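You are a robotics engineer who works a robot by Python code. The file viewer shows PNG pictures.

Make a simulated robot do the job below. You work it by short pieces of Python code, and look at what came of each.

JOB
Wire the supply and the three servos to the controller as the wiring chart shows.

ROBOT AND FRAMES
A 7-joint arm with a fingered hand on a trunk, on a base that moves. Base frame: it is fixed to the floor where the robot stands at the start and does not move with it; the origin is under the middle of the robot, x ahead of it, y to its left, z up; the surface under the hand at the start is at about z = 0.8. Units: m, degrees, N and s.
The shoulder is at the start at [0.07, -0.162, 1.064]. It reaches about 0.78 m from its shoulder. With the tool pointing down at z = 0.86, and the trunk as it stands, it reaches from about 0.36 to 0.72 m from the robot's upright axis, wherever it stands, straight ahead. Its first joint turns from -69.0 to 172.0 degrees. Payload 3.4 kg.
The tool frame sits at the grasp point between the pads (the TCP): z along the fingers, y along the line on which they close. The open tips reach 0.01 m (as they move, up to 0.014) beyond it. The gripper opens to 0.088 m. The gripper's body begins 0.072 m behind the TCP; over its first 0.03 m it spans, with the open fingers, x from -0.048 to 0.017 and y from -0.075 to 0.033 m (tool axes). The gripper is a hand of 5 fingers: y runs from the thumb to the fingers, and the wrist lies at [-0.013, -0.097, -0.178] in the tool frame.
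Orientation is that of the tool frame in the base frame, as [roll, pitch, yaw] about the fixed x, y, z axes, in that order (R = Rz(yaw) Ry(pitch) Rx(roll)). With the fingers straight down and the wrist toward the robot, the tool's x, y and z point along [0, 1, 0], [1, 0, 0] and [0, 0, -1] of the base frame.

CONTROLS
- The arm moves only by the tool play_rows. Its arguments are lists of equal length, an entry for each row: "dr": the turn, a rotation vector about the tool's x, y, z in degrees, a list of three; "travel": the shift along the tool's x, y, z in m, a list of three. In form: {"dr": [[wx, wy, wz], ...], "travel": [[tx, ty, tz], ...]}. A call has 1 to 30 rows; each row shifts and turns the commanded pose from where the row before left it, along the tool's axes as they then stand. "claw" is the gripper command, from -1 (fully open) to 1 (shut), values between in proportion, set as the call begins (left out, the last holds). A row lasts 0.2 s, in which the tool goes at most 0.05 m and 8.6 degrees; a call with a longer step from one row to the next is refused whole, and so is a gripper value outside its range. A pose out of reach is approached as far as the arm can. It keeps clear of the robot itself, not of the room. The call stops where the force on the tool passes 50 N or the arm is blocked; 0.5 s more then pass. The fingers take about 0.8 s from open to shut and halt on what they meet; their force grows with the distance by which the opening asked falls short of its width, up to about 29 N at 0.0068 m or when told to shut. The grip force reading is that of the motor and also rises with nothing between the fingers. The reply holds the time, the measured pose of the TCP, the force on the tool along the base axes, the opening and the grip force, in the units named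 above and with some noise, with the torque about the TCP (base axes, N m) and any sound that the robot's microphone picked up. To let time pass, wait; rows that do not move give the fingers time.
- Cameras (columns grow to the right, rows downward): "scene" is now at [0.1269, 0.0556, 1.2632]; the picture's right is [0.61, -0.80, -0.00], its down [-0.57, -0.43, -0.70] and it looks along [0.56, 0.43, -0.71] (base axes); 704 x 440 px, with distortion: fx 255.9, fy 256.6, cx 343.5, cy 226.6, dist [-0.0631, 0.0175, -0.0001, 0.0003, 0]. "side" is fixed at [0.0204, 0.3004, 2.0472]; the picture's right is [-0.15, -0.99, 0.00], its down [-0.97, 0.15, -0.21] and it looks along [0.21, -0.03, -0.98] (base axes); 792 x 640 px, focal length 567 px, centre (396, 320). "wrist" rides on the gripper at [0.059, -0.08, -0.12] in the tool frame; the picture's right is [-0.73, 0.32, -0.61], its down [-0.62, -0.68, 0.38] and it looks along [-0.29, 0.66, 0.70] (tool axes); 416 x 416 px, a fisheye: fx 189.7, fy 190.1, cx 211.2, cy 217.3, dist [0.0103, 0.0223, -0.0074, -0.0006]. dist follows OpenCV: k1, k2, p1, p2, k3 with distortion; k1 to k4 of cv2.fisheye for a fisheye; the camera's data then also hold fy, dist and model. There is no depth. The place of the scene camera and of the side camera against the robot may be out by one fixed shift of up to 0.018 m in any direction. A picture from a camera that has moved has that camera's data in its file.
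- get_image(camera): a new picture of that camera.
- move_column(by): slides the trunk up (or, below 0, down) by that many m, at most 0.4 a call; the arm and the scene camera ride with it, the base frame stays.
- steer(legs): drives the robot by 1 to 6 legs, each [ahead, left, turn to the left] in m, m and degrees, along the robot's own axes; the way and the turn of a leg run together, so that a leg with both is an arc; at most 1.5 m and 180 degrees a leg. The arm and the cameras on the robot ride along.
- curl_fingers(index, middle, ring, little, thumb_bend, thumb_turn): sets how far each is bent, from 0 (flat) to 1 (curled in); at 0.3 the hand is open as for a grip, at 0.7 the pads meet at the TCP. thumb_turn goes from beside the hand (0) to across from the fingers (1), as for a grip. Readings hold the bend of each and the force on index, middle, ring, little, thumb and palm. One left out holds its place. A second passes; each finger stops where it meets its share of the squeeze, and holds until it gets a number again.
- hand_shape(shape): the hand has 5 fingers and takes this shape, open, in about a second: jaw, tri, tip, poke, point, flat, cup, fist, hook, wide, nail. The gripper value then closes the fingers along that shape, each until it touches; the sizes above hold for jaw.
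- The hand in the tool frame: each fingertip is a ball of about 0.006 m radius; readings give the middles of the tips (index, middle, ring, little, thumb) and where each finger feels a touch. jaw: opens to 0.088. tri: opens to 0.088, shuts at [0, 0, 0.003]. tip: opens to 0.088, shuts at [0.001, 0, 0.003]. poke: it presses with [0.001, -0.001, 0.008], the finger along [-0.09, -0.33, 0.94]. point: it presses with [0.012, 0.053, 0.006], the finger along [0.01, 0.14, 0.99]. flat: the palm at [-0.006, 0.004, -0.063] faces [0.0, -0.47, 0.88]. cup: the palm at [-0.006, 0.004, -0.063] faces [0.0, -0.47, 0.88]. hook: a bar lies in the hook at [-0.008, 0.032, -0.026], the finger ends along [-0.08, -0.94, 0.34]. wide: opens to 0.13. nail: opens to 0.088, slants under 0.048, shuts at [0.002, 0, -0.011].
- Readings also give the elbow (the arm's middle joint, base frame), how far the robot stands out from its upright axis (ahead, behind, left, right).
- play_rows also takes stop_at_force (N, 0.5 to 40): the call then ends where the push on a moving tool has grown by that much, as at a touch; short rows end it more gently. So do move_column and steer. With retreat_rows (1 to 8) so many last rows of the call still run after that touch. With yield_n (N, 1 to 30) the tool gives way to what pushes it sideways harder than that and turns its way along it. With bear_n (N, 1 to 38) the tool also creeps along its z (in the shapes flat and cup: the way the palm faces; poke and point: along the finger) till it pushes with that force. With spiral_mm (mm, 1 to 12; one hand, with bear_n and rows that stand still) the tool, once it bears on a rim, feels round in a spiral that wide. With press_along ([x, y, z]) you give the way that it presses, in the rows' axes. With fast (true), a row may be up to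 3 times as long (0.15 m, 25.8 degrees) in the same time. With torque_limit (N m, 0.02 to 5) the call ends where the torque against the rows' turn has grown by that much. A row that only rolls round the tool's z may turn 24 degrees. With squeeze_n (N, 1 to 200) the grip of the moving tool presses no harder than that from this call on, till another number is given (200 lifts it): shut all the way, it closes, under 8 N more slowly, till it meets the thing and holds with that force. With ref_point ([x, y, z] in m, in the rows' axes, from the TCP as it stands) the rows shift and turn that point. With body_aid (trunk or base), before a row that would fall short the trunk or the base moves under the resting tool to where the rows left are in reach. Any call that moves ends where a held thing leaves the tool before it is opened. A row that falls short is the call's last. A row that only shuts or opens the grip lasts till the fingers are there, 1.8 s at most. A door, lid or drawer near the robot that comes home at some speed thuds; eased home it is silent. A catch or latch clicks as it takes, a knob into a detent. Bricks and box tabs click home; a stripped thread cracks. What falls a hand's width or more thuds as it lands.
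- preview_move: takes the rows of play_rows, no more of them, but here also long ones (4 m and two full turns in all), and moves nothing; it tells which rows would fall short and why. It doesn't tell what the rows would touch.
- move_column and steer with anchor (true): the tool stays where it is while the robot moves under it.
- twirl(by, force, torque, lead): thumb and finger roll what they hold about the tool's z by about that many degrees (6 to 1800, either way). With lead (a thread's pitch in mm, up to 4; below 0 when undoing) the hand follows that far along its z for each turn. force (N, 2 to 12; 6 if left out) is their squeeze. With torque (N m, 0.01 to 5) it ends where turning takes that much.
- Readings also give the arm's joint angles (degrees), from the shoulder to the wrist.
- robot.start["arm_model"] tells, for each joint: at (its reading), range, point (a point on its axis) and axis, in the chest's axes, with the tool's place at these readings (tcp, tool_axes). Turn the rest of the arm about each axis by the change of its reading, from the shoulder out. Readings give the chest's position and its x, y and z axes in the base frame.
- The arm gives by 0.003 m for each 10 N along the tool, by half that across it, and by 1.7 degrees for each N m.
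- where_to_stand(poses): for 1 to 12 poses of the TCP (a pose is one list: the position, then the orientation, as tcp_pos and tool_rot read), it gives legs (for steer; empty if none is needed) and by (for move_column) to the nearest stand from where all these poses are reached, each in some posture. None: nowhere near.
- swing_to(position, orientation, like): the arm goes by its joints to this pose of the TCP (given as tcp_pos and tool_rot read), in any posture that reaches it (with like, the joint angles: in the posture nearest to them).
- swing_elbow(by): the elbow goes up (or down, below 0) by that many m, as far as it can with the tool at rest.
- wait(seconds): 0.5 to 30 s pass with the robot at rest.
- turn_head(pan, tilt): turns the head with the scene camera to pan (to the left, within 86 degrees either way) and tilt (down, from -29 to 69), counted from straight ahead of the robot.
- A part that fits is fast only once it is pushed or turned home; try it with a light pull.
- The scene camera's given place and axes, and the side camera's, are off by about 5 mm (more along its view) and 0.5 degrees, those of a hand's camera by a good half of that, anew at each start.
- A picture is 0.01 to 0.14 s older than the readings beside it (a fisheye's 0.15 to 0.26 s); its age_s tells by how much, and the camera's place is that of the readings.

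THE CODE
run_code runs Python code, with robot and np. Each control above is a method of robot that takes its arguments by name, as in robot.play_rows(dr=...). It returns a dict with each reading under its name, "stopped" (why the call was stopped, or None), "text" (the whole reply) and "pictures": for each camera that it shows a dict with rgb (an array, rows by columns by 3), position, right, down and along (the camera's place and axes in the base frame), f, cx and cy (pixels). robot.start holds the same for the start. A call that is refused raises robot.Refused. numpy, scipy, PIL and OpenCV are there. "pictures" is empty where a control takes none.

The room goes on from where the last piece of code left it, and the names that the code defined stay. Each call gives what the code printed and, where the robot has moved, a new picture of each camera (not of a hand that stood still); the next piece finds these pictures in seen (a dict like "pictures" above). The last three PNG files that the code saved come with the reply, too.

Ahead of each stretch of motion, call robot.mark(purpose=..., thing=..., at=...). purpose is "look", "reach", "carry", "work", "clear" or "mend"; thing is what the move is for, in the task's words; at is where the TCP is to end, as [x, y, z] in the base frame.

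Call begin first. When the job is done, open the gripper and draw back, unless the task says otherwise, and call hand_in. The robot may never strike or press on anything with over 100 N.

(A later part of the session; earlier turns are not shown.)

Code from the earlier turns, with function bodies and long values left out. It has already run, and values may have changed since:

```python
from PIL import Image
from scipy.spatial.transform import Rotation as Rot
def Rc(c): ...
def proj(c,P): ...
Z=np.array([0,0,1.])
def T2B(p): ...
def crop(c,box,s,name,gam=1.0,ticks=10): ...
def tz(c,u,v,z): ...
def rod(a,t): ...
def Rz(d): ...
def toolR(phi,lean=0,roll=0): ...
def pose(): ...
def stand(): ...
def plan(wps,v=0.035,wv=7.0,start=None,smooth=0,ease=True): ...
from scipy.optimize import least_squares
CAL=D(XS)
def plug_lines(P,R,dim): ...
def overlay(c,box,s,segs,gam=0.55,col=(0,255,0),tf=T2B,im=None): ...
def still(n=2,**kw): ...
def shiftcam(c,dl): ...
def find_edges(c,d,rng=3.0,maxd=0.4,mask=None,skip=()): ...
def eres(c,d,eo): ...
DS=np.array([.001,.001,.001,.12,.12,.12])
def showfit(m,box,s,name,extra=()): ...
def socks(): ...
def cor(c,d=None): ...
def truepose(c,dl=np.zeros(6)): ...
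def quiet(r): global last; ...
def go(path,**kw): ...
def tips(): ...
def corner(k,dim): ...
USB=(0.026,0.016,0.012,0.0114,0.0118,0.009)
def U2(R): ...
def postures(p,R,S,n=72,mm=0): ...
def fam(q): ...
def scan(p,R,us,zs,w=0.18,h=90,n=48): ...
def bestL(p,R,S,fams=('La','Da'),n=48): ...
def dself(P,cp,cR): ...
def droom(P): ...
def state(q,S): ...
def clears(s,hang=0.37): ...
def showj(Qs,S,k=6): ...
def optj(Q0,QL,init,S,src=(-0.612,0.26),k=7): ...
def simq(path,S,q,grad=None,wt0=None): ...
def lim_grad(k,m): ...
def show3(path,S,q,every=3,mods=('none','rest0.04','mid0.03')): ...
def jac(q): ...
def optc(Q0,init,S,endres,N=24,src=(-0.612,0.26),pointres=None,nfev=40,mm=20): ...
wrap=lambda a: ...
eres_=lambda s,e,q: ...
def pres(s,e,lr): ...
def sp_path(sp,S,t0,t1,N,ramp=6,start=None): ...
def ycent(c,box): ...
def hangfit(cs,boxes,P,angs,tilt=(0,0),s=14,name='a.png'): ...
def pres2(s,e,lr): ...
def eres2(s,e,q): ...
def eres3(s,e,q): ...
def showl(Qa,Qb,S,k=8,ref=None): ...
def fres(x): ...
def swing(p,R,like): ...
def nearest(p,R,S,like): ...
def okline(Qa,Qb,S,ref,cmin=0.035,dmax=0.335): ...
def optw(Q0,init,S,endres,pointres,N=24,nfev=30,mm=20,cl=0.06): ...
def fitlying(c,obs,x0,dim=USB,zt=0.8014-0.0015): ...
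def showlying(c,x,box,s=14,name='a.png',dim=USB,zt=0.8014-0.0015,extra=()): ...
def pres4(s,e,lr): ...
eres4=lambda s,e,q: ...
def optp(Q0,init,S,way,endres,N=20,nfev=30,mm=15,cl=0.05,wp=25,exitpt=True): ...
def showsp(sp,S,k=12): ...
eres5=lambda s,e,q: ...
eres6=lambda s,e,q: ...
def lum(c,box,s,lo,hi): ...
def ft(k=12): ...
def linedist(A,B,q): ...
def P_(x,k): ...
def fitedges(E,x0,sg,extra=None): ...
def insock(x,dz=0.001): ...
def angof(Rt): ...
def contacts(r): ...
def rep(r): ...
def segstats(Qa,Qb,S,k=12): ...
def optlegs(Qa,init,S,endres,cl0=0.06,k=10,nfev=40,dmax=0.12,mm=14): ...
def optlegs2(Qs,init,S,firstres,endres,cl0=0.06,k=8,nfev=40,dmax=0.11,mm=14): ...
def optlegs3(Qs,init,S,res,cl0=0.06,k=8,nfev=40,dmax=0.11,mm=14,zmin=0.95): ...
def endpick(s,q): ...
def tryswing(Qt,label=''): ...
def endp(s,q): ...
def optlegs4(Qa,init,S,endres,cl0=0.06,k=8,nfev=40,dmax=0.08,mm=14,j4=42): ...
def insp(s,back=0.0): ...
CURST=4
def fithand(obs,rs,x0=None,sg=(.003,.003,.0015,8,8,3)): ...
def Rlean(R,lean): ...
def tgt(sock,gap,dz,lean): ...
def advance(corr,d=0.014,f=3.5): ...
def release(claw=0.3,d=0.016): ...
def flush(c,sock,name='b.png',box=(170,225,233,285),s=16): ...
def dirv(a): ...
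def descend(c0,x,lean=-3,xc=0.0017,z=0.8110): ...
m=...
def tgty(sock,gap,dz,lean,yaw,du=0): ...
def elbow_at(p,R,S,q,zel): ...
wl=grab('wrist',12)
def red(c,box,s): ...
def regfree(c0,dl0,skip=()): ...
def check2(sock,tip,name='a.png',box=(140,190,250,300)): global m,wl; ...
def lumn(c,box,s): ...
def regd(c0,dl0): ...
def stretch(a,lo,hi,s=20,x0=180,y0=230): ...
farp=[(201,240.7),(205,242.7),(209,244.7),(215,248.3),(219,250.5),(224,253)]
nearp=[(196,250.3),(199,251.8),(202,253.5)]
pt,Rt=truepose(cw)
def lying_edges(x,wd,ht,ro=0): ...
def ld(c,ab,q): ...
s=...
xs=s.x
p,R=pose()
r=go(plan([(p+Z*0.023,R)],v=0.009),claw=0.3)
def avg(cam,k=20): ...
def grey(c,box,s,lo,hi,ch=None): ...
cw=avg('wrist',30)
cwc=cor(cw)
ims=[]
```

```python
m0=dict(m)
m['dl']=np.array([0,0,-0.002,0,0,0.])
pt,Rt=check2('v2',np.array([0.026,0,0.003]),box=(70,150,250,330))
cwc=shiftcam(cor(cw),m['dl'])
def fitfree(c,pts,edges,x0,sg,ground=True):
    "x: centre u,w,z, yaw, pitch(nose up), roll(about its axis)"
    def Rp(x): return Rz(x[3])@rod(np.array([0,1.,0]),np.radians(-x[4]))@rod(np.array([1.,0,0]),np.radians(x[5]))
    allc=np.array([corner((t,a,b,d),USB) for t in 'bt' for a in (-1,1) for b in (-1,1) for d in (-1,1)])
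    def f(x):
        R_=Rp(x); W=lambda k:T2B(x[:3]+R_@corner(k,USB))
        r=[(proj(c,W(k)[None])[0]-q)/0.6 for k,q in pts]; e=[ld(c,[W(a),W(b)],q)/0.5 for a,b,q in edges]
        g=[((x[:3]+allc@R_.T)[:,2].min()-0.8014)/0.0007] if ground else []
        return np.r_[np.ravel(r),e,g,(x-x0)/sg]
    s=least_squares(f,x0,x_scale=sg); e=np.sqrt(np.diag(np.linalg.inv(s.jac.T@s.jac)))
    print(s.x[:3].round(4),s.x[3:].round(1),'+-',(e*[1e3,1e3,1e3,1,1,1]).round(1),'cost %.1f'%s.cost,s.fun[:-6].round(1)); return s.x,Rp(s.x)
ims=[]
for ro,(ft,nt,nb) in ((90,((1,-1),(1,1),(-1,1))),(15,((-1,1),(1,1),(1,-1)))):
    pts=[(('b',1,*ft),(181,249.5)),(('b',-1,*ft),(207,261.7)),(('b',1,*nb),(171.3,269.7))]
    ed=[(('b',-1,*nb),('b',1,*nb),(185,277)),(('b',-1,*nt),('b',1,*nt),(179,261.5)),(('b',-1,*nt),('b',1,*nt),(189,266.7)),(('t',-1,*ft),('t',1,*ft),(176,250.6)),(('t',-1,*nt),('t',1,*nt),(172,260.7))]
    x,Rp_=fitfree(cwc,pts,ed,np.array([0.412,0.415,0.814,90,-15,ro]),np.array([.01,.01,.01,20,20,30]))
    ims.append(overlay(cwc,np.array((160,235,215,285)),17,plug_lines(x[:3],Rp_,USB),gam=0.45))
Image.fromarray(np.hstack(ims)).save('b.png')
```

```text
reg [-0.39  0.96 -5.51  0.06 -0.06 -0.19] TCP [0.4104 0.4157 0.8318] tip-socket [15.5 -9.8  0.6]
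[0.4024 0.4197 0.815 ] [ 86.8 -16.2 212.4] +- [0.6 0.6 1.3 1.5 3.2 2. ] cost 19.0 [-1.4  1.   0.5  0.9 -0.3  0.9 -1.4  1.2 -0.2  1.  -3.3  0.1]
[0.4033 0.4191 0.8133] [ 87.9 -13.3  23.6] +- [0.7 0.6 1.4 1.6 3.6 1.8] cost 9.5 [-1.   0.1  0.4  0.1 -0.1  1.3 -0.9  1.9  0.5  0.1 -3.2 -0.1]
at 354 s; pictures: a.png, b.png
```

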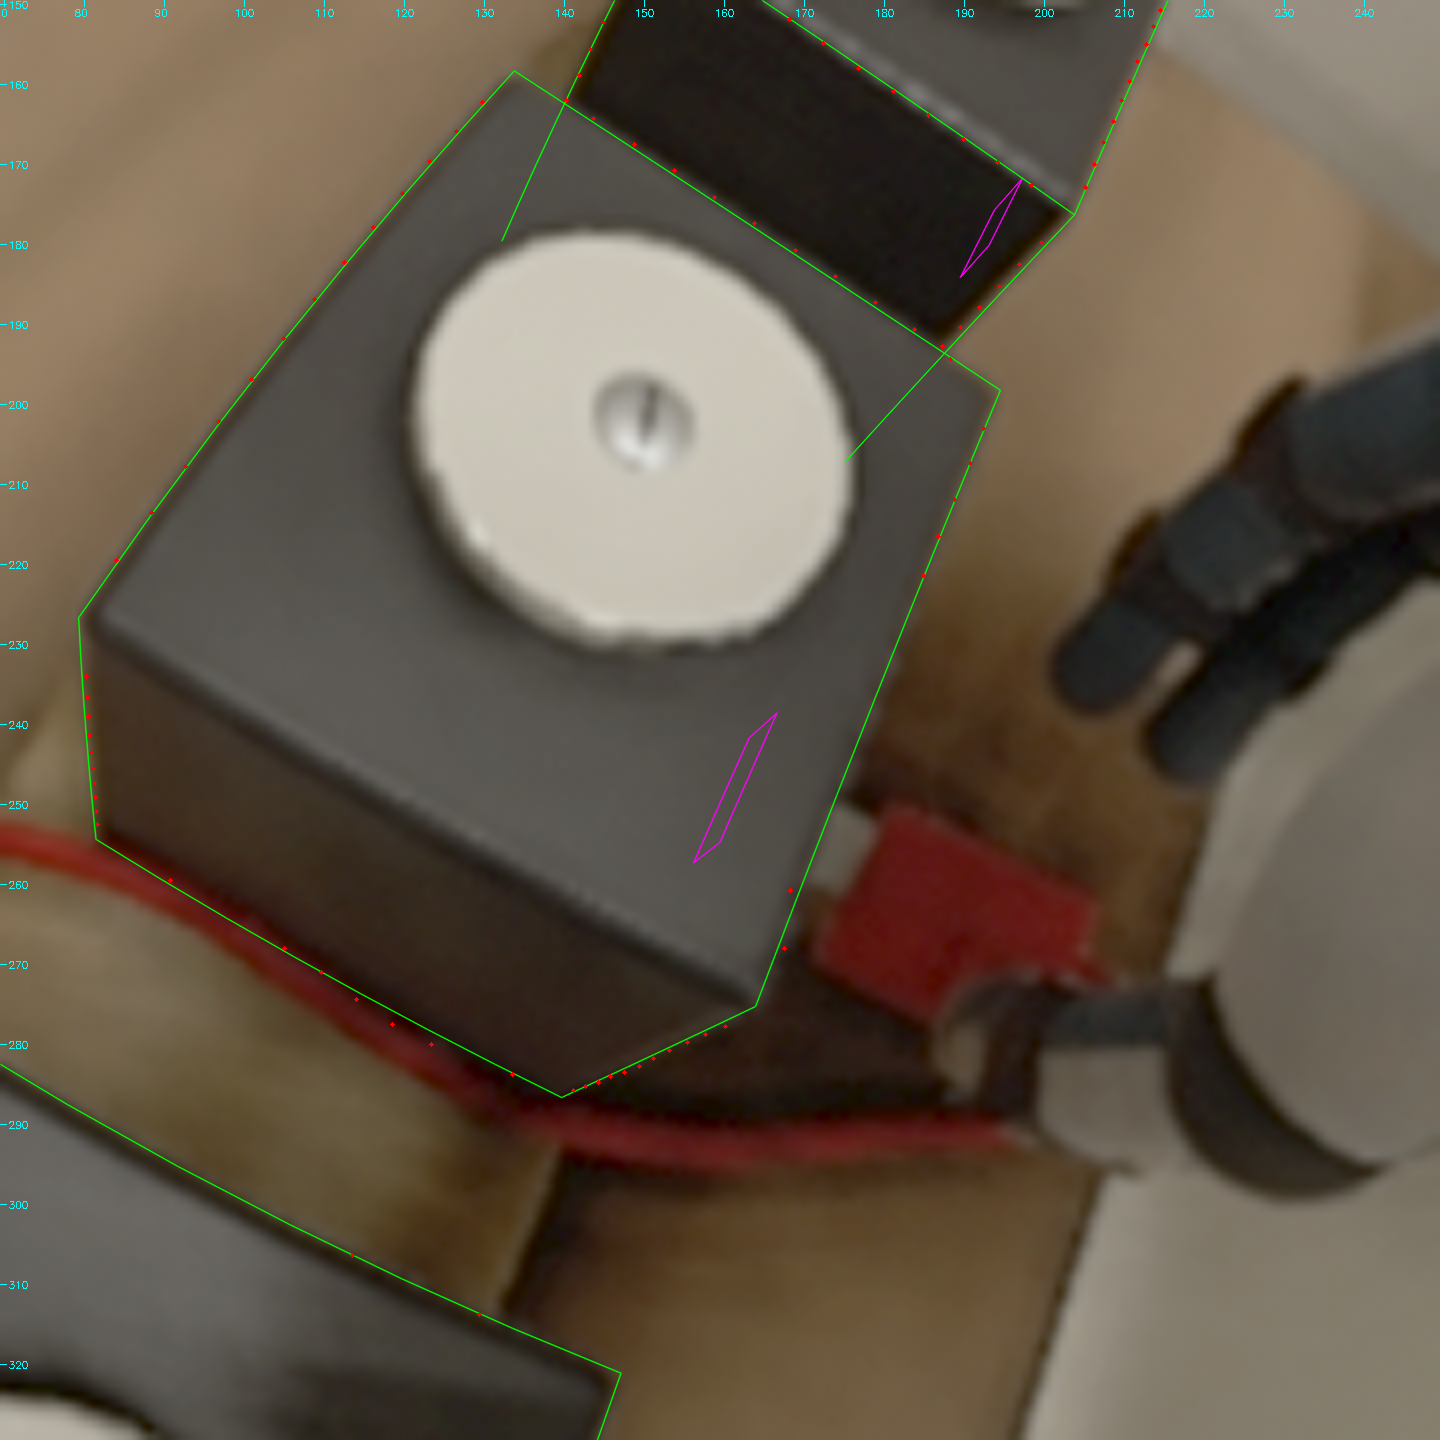

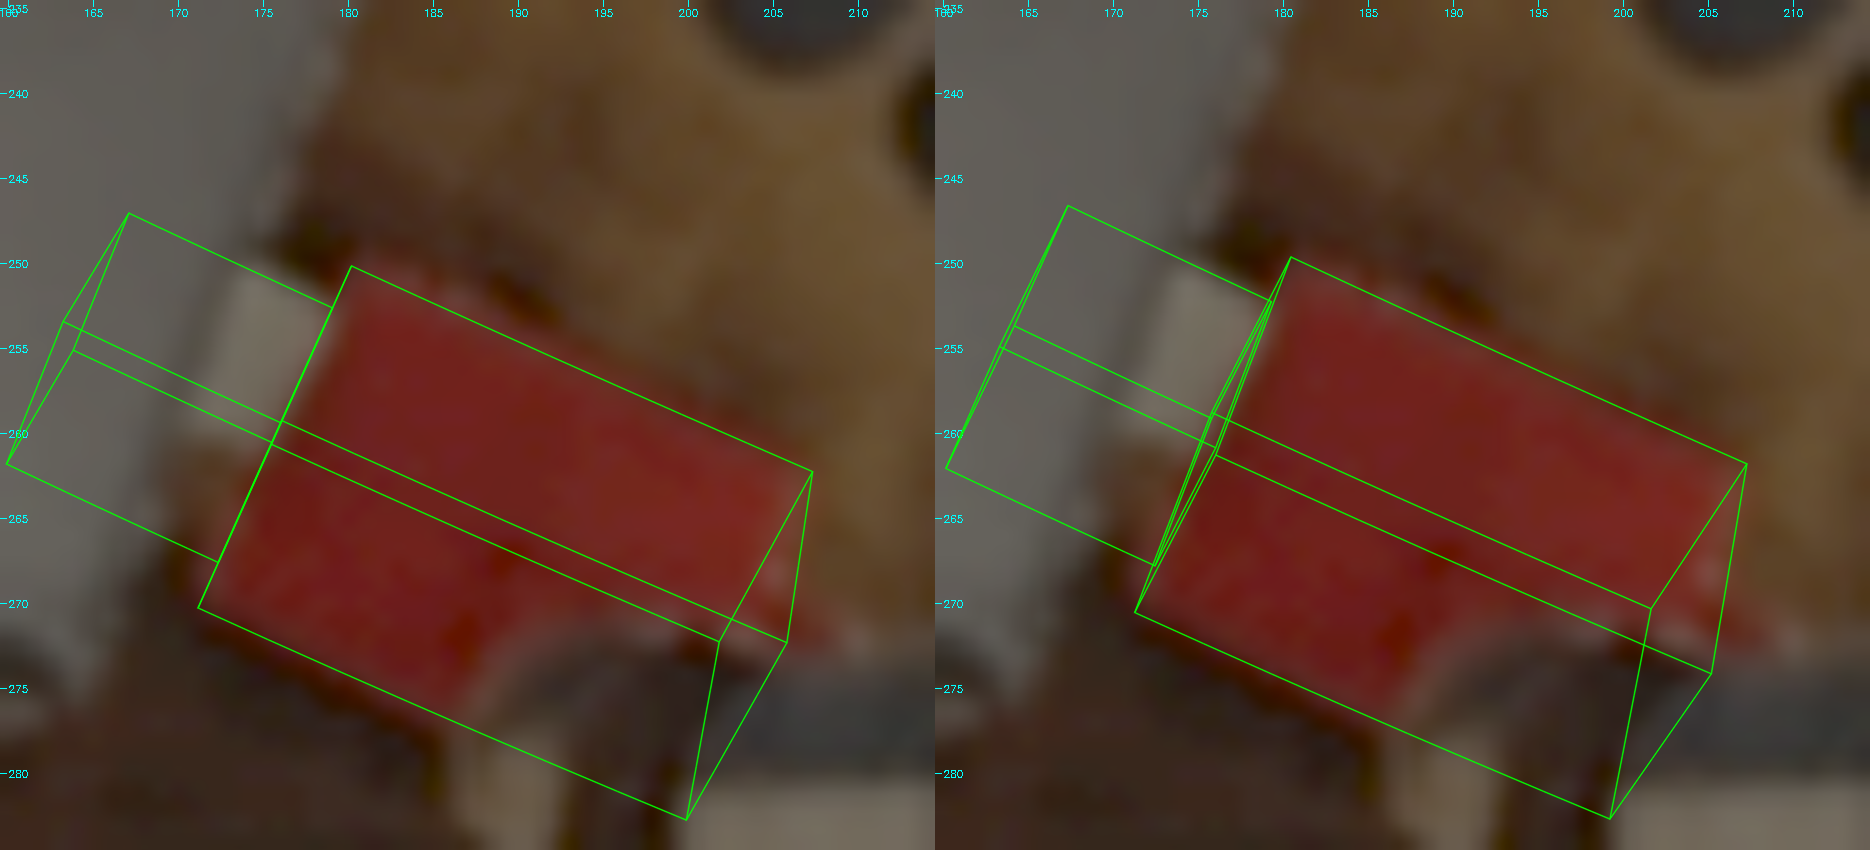

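```python
print(last['tcp_pos'],truepose(cw)[0],truepose(wl)[0])
```

```text
[0.5702, -0.1235, 0.8363] [0.4109 0.4149 0.8373] [0.4109 0.4149 0.8373]
at 354 s; pictures: none, as the robot has not moved
```

```python
print([e[0] for e in m['eo']])
def reg3(c0,dl0=(0,0,-0.002,0,0,0),skip=(),sz=0.003,show=None):
    c=cor(c0); dl=np.array(dl0,float); sg=np.array([.003,.003,sz,.1,.1,.1])
    for rng in (3.5,2.5,2):
        eo=find_edges(shiftcam(c,dl),CAL,rng,skip=skip)
        def f(x):
            r,w=eres(shiftcam(c,x),CAL,eo); return np.r_[r*w,(x-[0,0,-0.002,0,0,0])/sg]
        s=least_squares(f,dl,x_scale=DS,loss='soft_l1',f_scale=1.5); dl=s.x
    e=np.sqrt(np.diag(np.linalg.inv(s.jac.T@s.jac))); p,R=truepose(c0,dl)
    print((dl*[1e3,1e3,1e3,1,1,1]).round(2),(e[:3]*1e3).round(2),'TCP',p.round(4),'raw',truepose(c0)[0].round(4),[(x[0],round(float(eres(shiftcam(c,dl),CAL,[x])[0].mean()),1)) for x in eo])
    if show: showfit(dict(c=c0,eo=eo,dl=dl),*show,socks())
    return dl
dl=reg3(cw,skip=('v2bL',),show=((10,100,250,416),5,'a.png'))
cwc=shiftcam(cor(cw),dl); ims=[]
for ro,(ft,nt,nb) in ((100,((1,1),(1,-1),(-1,-1))),(15,((-1,1),(1,1),(1,-1)))):
    pts=[(('b',1,*ft),(181,249.5)),(('b',-1,*ft),(207,261.7)),(('b',1,*nb),(171.3,269.7))]
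    ed=[(('b',-1,*nb),('b',1,*nb),(185,277)),(('b',-1,*nt),('b',1,*nt),(179,261.5)),(('b',-1,*nt),('b',1,*nt),(189,266.7)),(('t',-1,*ft),('t',1,*ft),(176,250.6)),(('t',-1,*nt),('t',1,*nt),(172,260.7))]
    x,Rp_=fitfree(cwc,pts,ed,np.array([0.412,0.415,0.814,90,-15,ro]),np.array([.01,.01,.01,20,20,30]))
    ims.append(overlay(cwc,np.array((160,235,215,285)),17,plug_lines(x[:3],Rp_,USB),gam=0.45))
Image.fromarray(np.hstack(ims)).save('b.png')
```

```text
['V1tF', 'V1tB', 'V1tR', 'V2tF', 'V2tB', 'V2tR', 'V2vFL', 'V2vBL', 'V2bL', 'V3tF', 'V3tB', 'V3tL', 'V3tR', 'V3vFL', 'V3vBL']
[-0.41  0.95 -5.55  0.07 -0.08 -0.19] [0.23 0.19 0.16] TCP [0.4104 0.4157 0.8318] raw [0.4109 0.4149 0.8373] [('V1tF', 0.1), ('V1tB', 0.1), ('V2tF', 0.0), ('V2tB', 0.1), ('V2tR', -0.4), ('V2vFL', 0.5), ('V2vBL', 0.5), ('V2bL', 0.5), ('V3tF', 0.2), ('V3tB', -0.0), ('V3tL', 0.2), ('V3tR', 0.1), ('V3vFL', -0.6), ('V3vBL', 0.2)]
[0.4035 0.419  0.8119] [ 92.1  -6.2 102.2] +- [0.5 0.4 1.  2.1 4.  1.8] cost 10.7 [-0.6  1.3  0.6  0.7 -1.2  0.7 -1.8  1.3 -0.5  1.4 -2.9  0.1]
[0.4033 0.4191 0.8133] [ 88.  -13.3  23.6] +- [0.7 0.6 1.4 1.6 3.6 1.8] cost 9.5 [-1.   0.1  0.4  0.1 -0.1  1.3 -0.9  1.9  0.5  0.1 -3.2 -0.1]
at 354 s; pictures: a.png, b.png
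```

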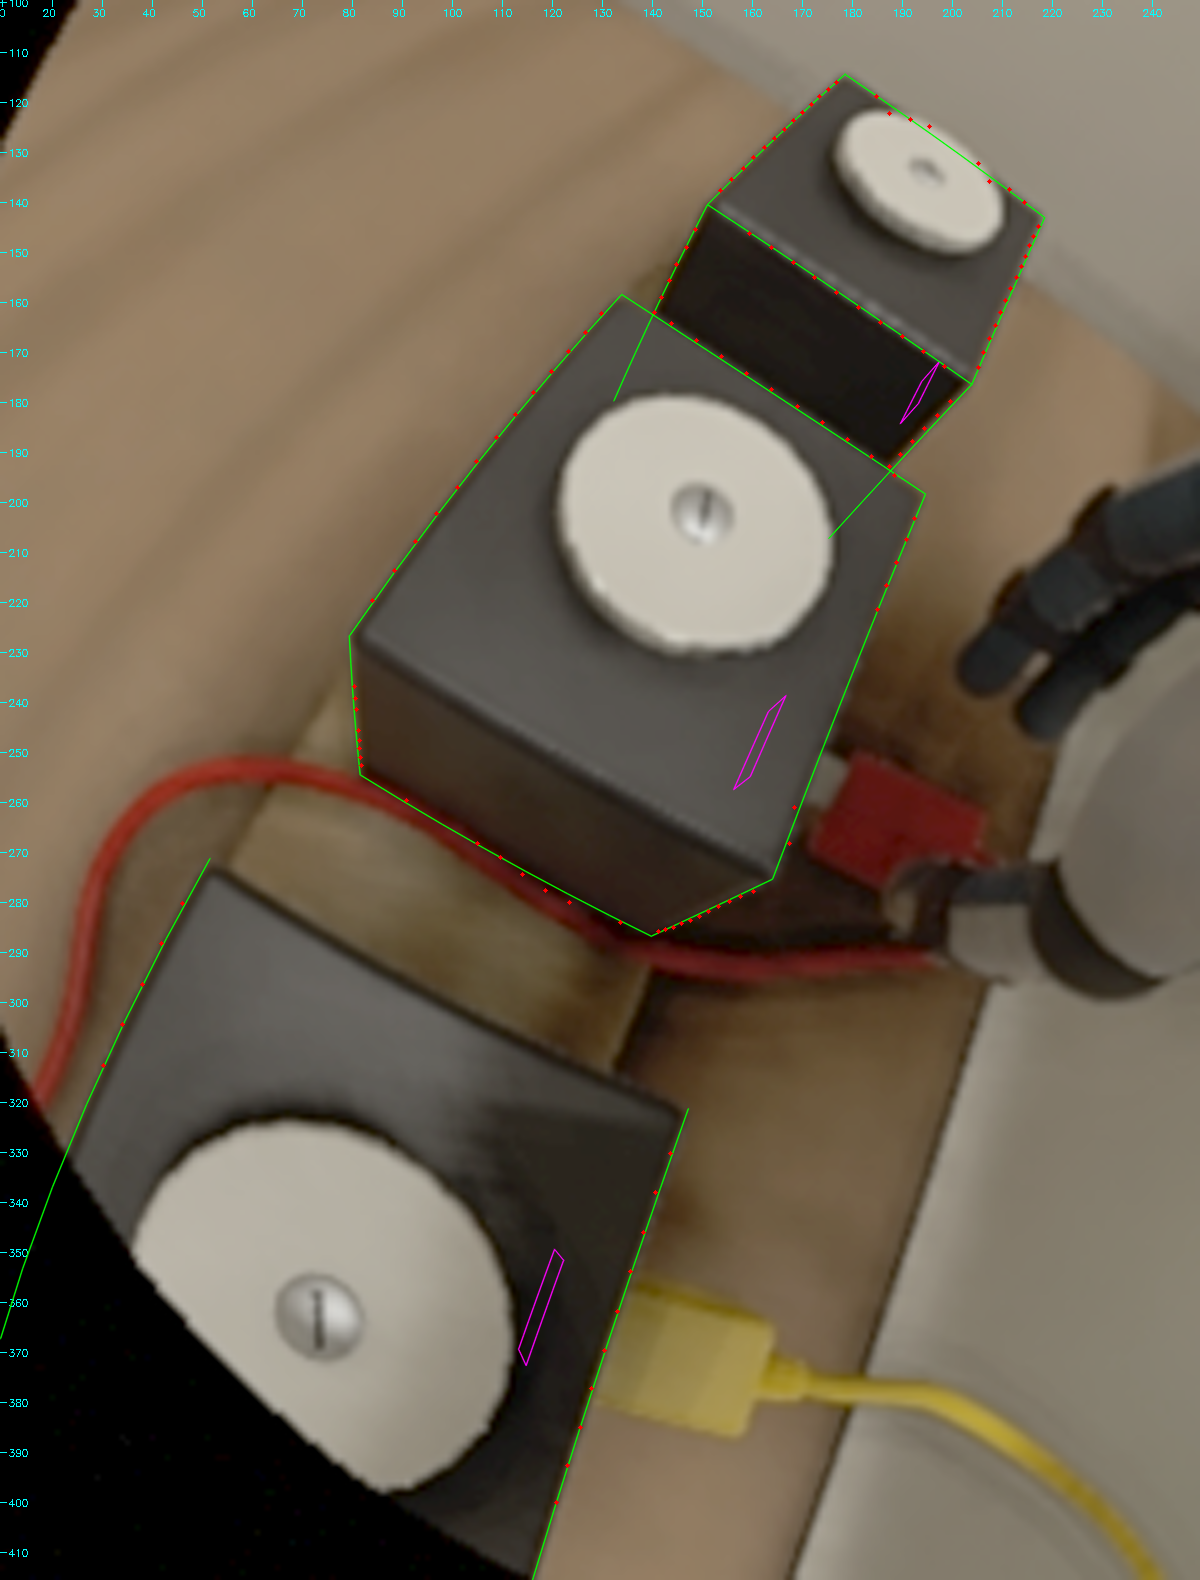

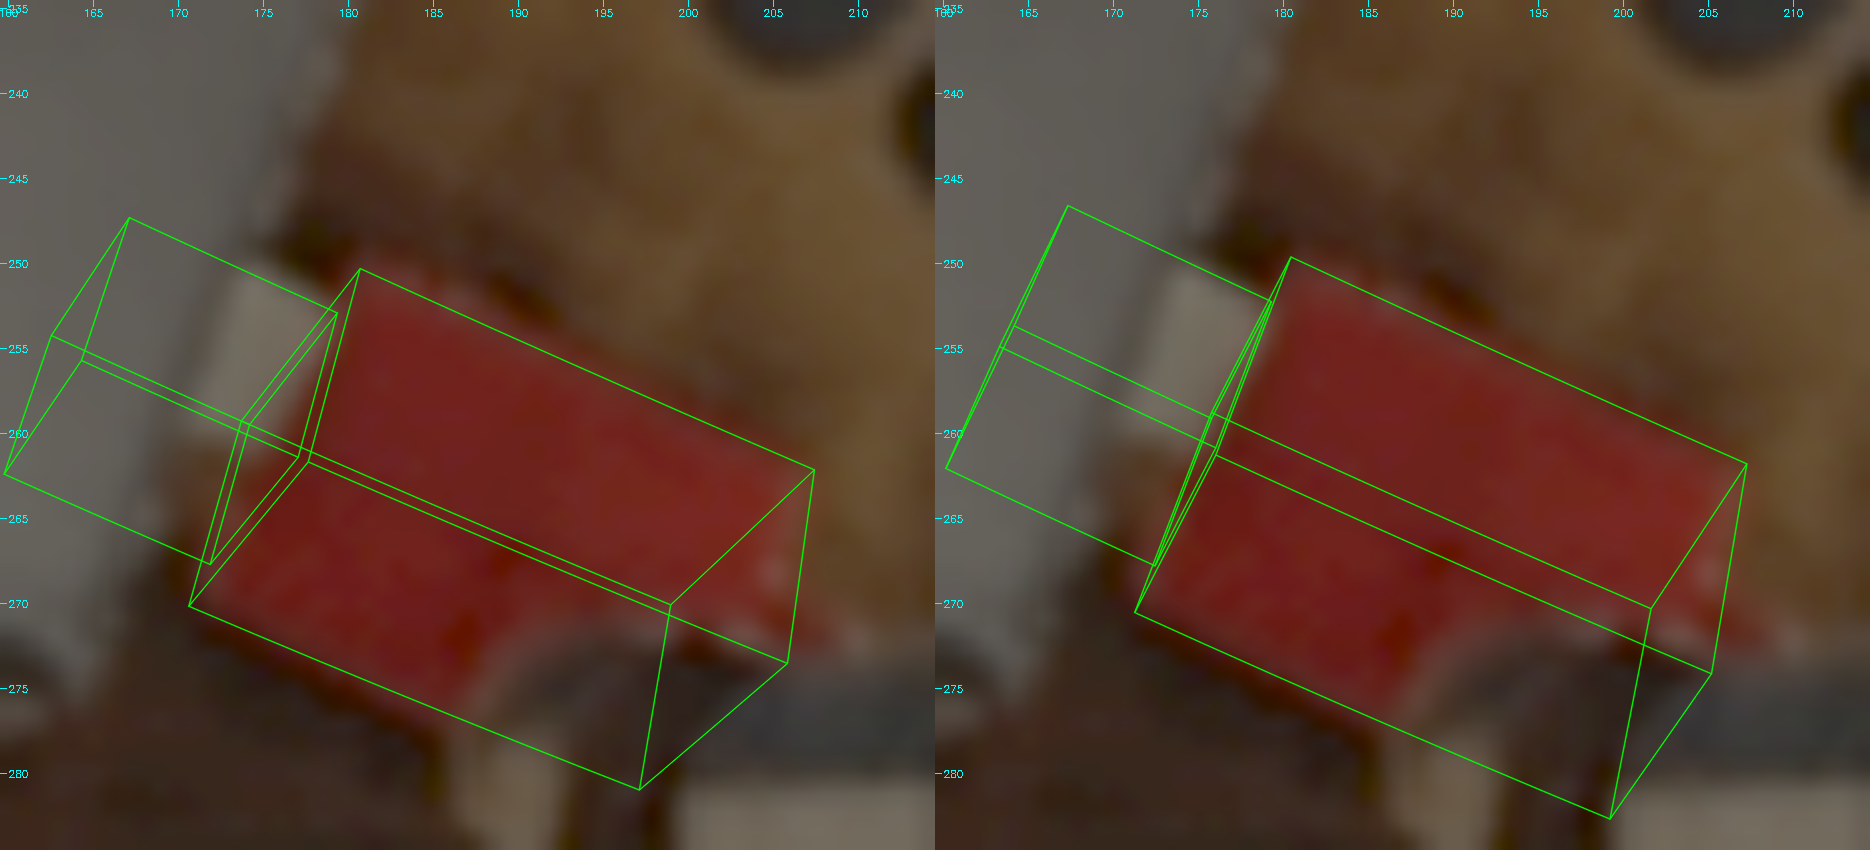

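```python
cw=avg('wrist',40)
a_=grey(cw,(163,244,193,274),32,2,40); b_=crop(cw,(163,244,193,274),32,None,gam=0.4,ticks=5)
Image.fromarray(np.hstack([a_,b_])).save('a.png')
a_=grey(cw,(165,244,215,284),20,6,17); b_=grey(cw,(165,244,215,284),19,15,45,ch=0)
Image.fromarray(a_).save('b.png')
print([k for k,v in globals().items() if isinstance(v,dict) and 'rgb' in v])
```

```text
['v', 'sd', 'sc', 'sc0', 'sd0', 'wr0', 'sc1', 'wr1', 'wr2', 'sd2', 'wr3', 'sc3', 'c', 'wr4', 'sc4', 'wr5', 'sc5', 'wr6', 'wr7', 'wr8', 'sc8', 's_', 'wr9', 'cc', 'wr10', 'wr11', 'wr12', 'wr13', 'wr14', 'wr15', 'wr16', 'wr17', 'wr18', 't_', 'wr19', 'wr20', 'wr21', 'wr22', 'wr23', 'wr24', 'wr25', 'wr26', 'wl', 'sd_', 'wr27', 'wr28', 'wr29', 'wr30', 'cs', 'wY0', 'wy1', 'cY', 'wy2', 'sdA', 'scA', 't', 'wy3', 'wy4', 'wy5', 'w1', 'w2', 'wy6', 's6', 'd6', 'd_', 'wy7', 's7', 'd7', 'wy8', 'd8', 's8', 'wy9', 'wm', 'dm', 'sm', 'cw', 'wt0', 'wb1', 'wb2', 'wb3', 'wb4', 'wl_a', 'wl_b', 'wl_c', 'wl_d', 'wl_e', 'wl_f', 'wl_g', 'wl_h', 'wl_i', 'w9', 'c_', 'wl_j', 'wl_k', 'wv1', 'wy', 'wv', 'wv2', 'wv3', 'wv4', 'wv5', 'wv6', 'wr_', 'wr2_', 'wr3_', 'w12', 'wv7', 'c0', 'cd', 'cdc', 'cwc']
at 354 s; pictures: a.png, b.png
```

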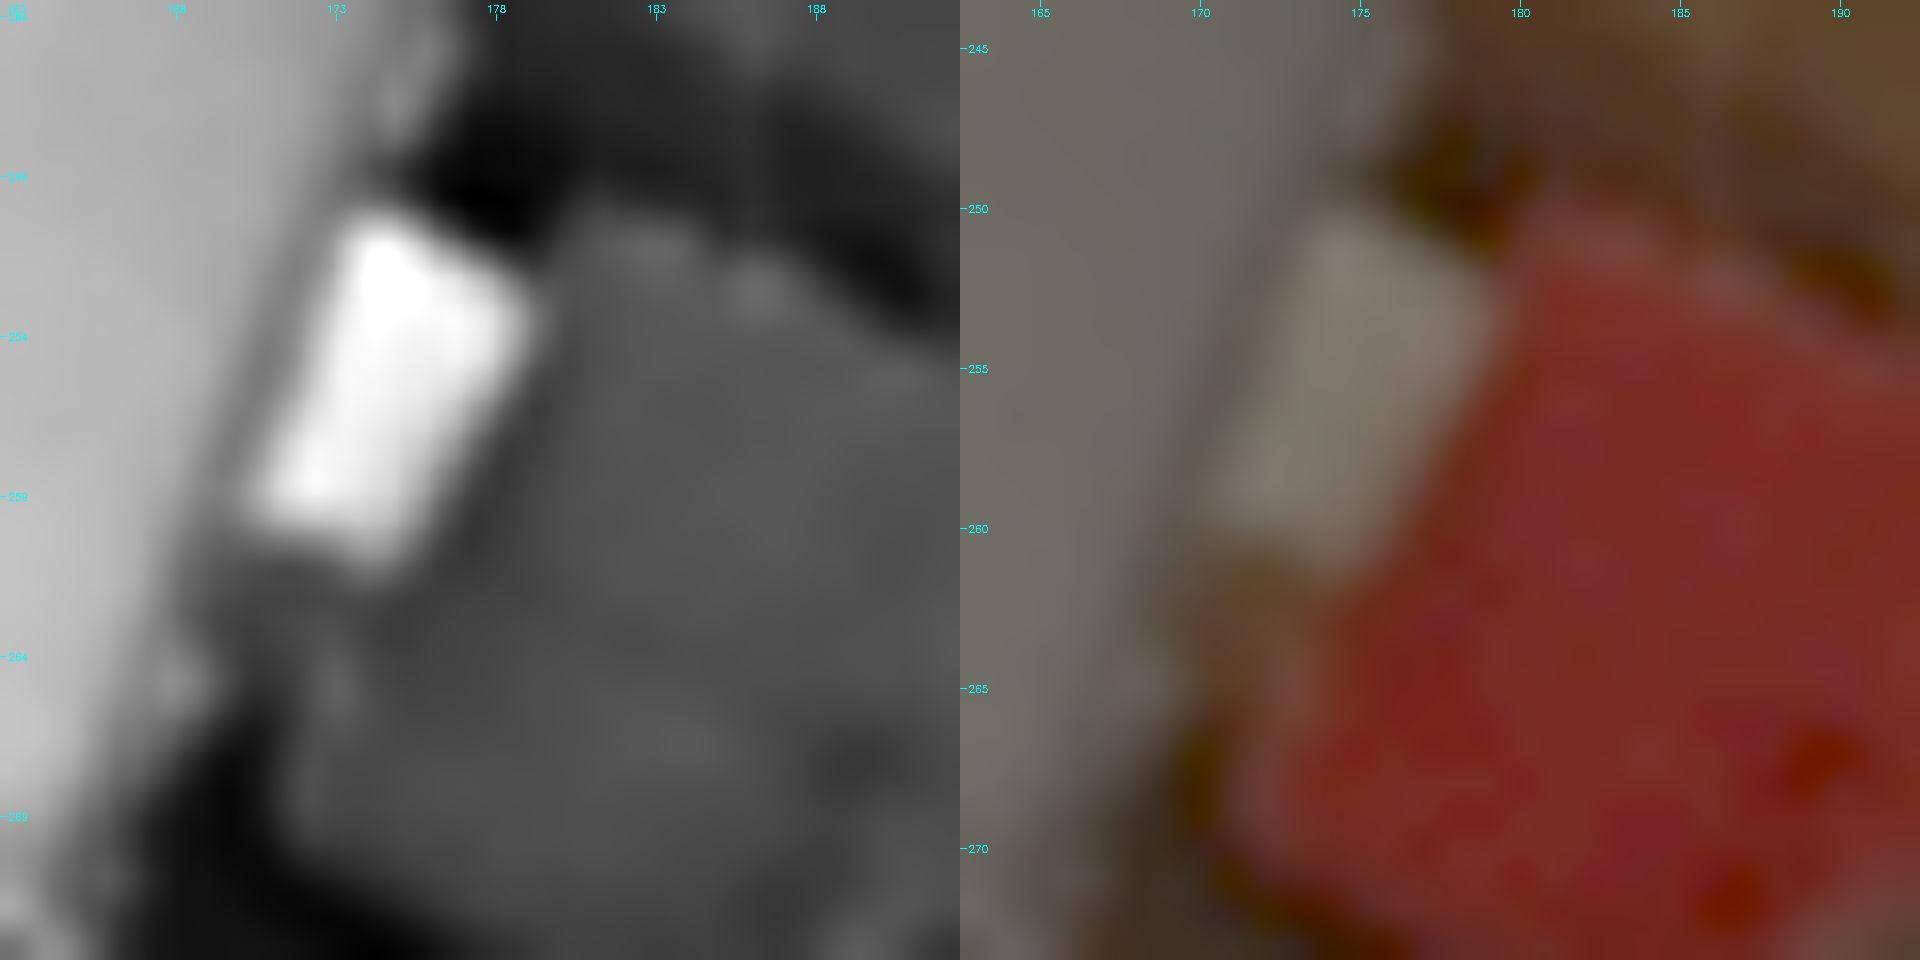

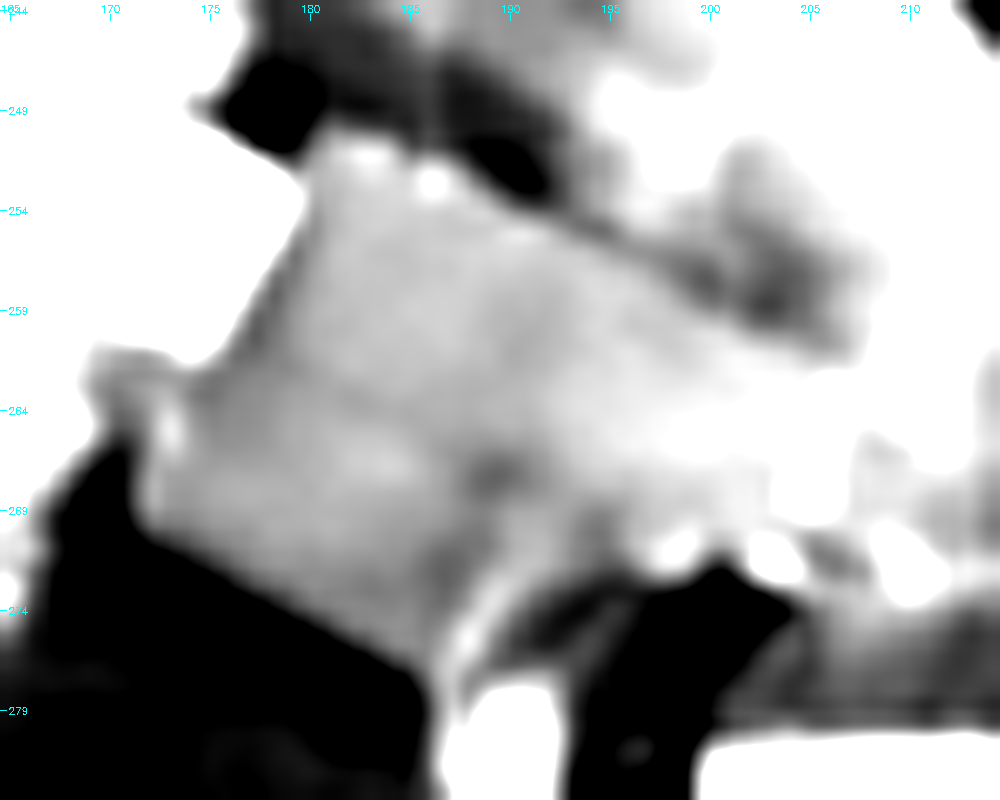

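```python
cwc=shiftcam(cor(cw),dl); ims=[]
for ro,(ft,nt,nb) in ((90,((1,1),(1,-1),(-1,-1))),(5,((-1,1),(1,1),(1,-1)))):
    pts=[(('b',1,*ft),(181,249.5)),(('b',-1,*ft),(207,261.7)),(('b',1,*nb),(171.3,269.7))]
    ed=[(('b',-1,*nb),('b',1,*nb),(185,277)),(('t',-1,*ft),('t',1,*ft),(176,250.6)),(('t',-1,*nt),('t',1,*nt),(172,260.7)),(('t',-1,*nb),('t',1,*nb),(170.5,265.3)),(('b',1,*ft),('b',1,*nt),(176,260))]
    x,Rp_=fitfree(cwc,pts,ed,np.array([0.405,0.415,0.812,90,-10,ro]),np.array([.01,.01,.01,20,20,30]))
    ims.append(overlay(cwc,np.array((160,235,215,285)),17,plug_lines(x[:3],Rp_,USB),gam=0.45))
Image.fromarray(np.hstack(ims)).save('b.png')
xr1=x
print([tz(cwc,*p_,0.8035).round(4) for p_ in [(150,293),(165,293),(180,291),(195,290.5)]])
```

```text
[0.4031 0.4194 0.813 ] [ 88.  -12.8  96.6] +- [0.5 0.4 1.  1.4 2.2 2.3] cost 12.3 [-1.4  0.8  1.4  1.6 -0.9 -0.5 -2.5  1.1 -2.2  1.9  0.1 -0.1]
[0.4041 0.4187 0.8113] [ 86.9 -11.6   9.3] +- [0.5 0.4 1.1 1.3 2.4 3.4] cost 4.0 [-0.2 -0.6  0.5  0.6 -0.9  0.1 -1.1 -1.1  0.1  1.8  0.5 -0.4]
[array([0.3697, 0.4402, 0.8035]), array([0.3751, 0.4284, 0.8035]), array([0.3822, 0.4163, 0.8035]), array([0.3885, 0.4027, 0.8035])]
at 354 s; pictures: b.png
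```

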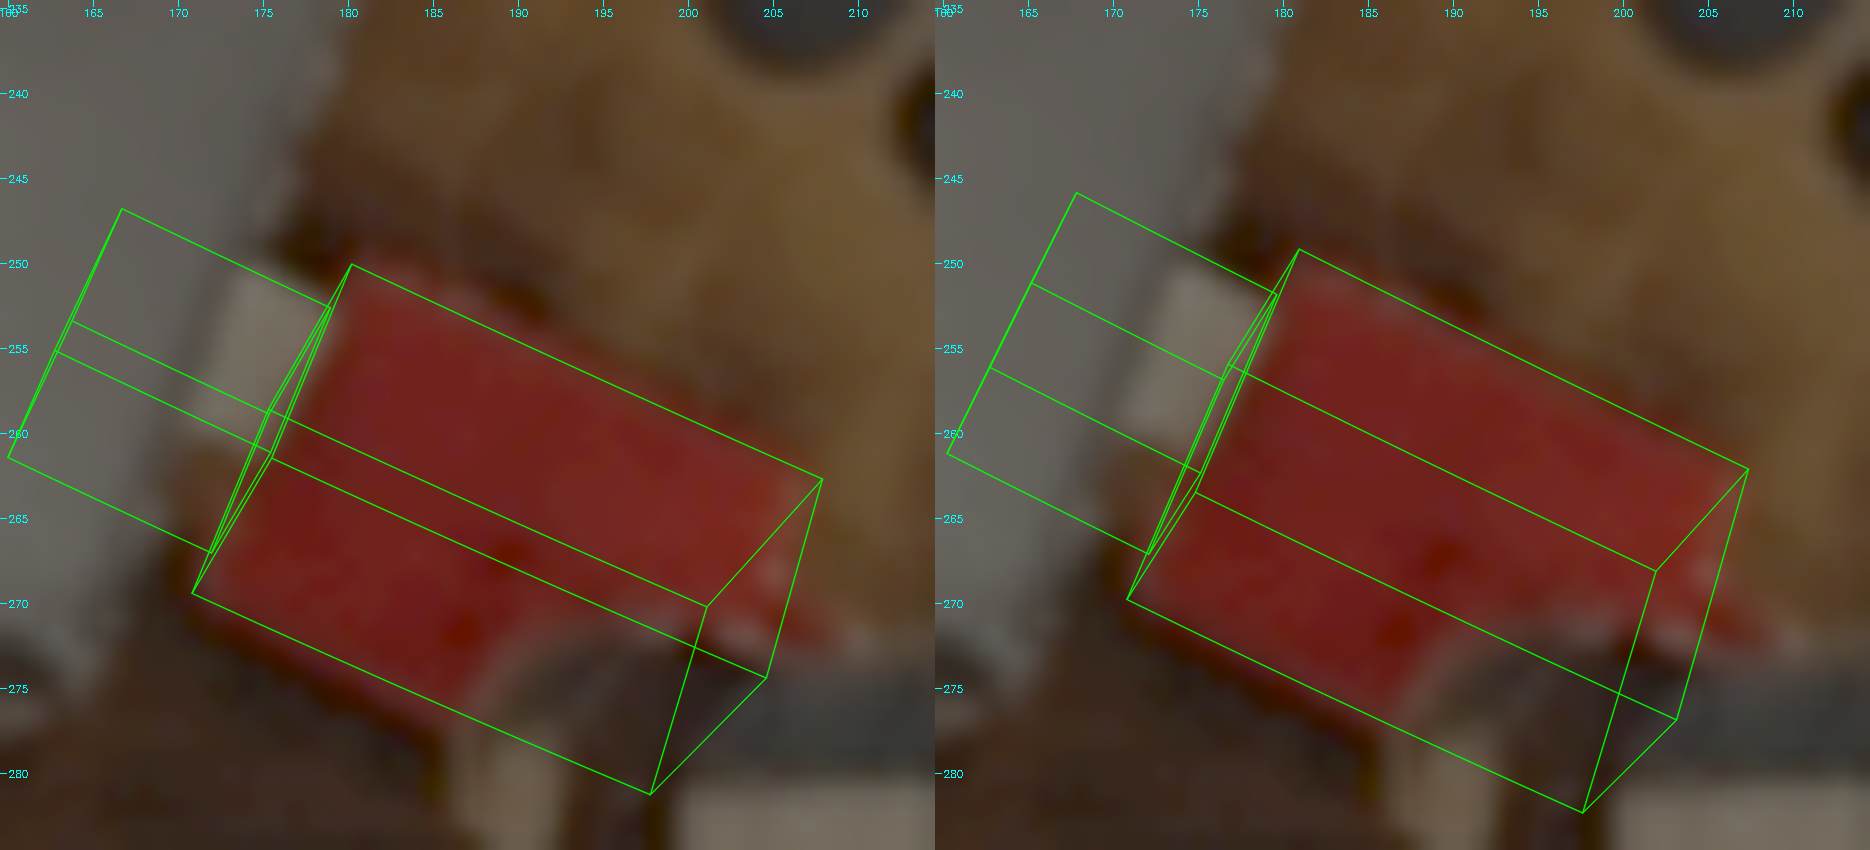

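```python
Rg=toolR(87,9); ptg=xr1[:3]-Rg@np.array([0.0017,0,0.003]); p,R=pose(); pt=truepose(cw,dl)[0]
o_=p-pt; print(o_); o_[2]=0.0025
pg=ptg+o_; print(pg)
path=plan([(pg+Z*0.012+[0,-0.001,0],toolR(86,6)),(pg,Rg)],v=0.007,wv=3.5,smooth=4)
show3(path,stand(),np.array(last['joint angles']),0,('none',))
robot.mark(purpose="mend",thing="red lead's plug: grip it anew by its middle",at=T2B(pg).tolist())
r=go(path,claw=0.48); rep(r)
cw=avg('wrist',16); dl=reg3(cw); print('want',ptg.round(4)); cwc=shiftcam(cor(cw),dl)
Image.fromarray(overlay(cwc,np.array((170,225,240,290)),16,plug_lines(xr1[:3],Rp_,USB),gam=0.45)).save('a.png')
```

```text
[-0.0013  0.0003  0.0045]
[0.4027 0.4178 0.8171]
none min room 0.027 self 0.174 lead 1.000 1.000 at [0 5 0 0] margin 31 at 0 err 0.000 end [ 58.  31. 114.  59. -75. -34.  -6.] [0.06 0.45 1.08]
t 355.2 stop  p [0.4036 0.4176 0.8163] phi 86.9 zdir [-0.014 -0.156 -0.988] F [-1.2 -0.1  0. ] w 0.0209 gf 0.1
   q [58.3, 31.2, 113.0, 60.1, -73.8, -35.2, -6.6] el [0.059 0.454 1.083] stand [-0.283  0.177 90.046  1.224]
    [] T [ 0.04 -0.04 -0.02] [[0.0065, 0.0169, 0.0033], [-0.0069, 0.0169, 0.0028], [-0.0005, -0.0178, 0.0032]] [0.1, 0.0, 0.0, 0.1, 0.1, 0.1] mF 
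[-1.34  0.43 -1.87  0.03 -0.27  0.19] [0.13 0.26 0.27] TCP [0.4043 0.4181 0.8145] raw [0.4048 0.4173 0.8161] [('V1tF', 0.2), ('V1tR', 0.0), ('V2tL', -0.7), ('V2tR', -0.2), ('V2vFL', 0.4), ('V2bL', 0.6), ('V3tF', 0.1), ('V3tB', -0.0), ('V3tL', 0.6), ('V3tR', -0.6), ('V3vFL', -0.6), ('V3vBL', 0.5)]
want [0.404  0.4175 0.8146]
at 355 s; pictures: scene, wrist, side, a.png
```

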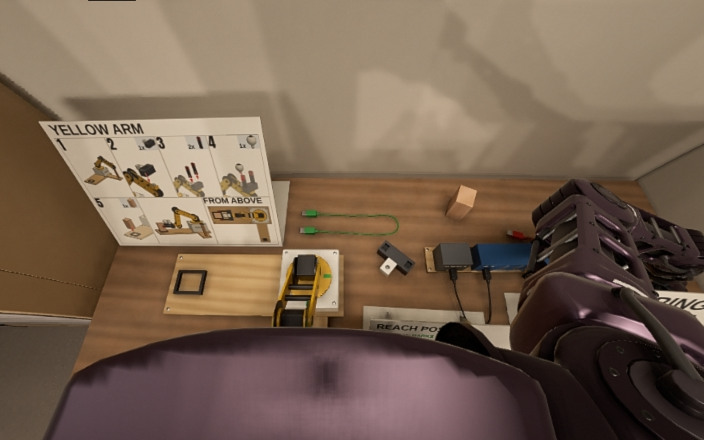

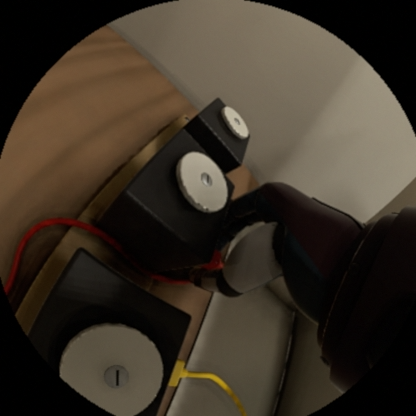

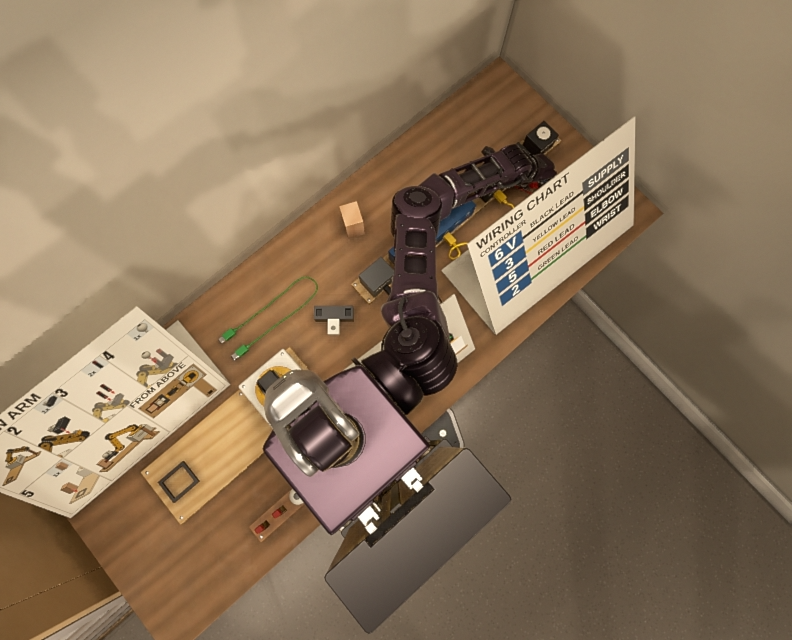

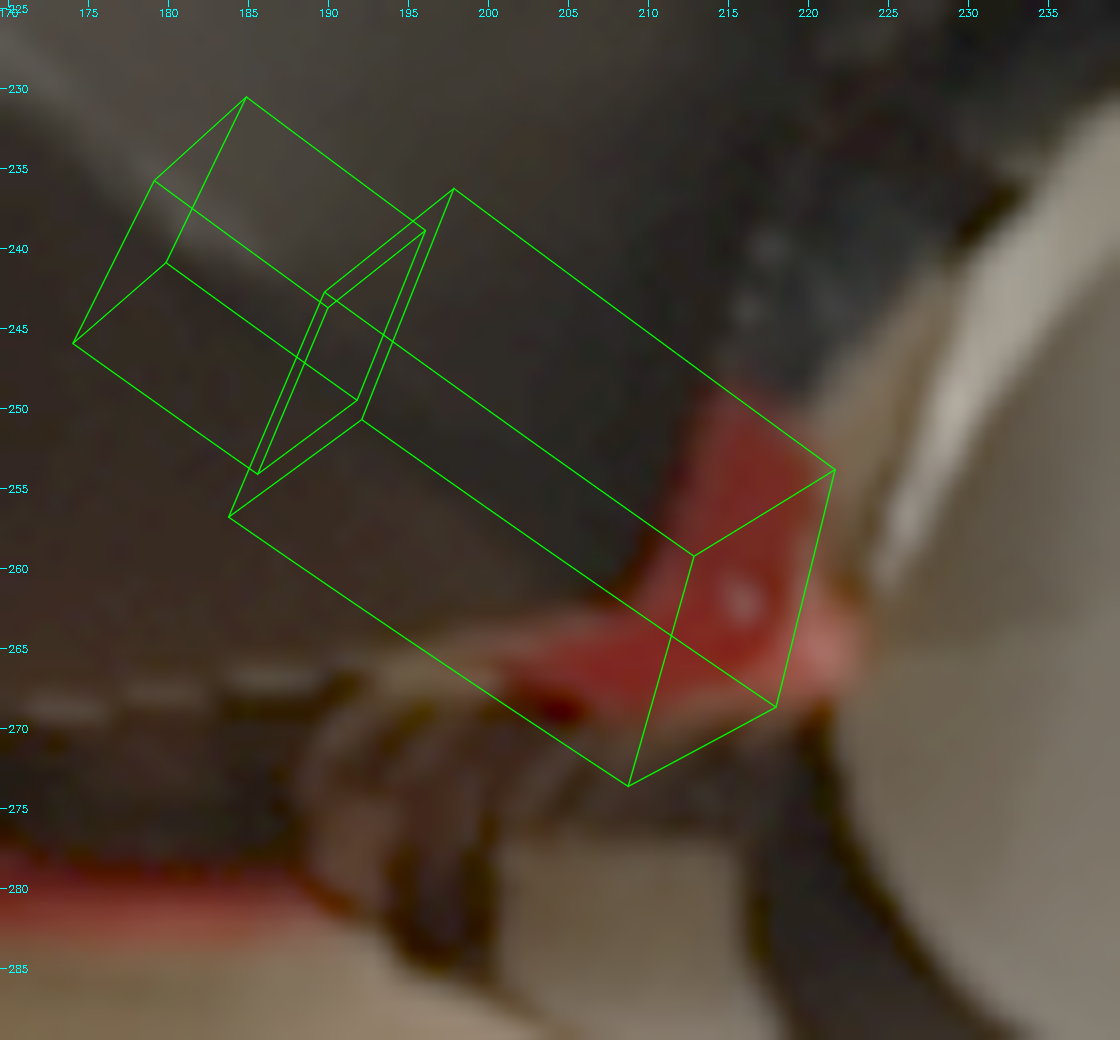

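```python
r=still(3,claw=1,squeeze_n=12); rep(r); tips()
```

```text
t 356.6 stop None p [0.4037 0.4175 0.8164] phi 86.9 zdir [-0.014 -0.156 -0.988] F [-0.9 -0.4 -0.1] w 0.0106 gf 12.1
   q [58.3, 31.2, 113.0, 60.1, -73.7, -35.2, -6.7] el [0.061 0.456 1.083] stand [-0.283  0.177 90.046  1.224]
    [] T [0.02 0.03 0.  ] [[0.0068, 0.0109, 0.0036], [-0.0081, 0.0109, 0.0037], [-0.0006, -0.0126, 0.0027]] [6.2, 5.0, 0.1, 0.0, 11.2, 0.0] mF [-0.1  0.2  0.1]
   tips [0.0068, 0.0109, 0.0036] [-0.0006, -0.0126, 0.0027] touch [[0.0077, 0.0086, 0.003], [-0.008, 0.008, 0.0016], None, None, [-0.0008, -0.0085, 0.0029]] [6.2, 5.0, 0.1, 0.0, 11.2, 0.0]
at 357 s; pictures: scene, wrist, side
```

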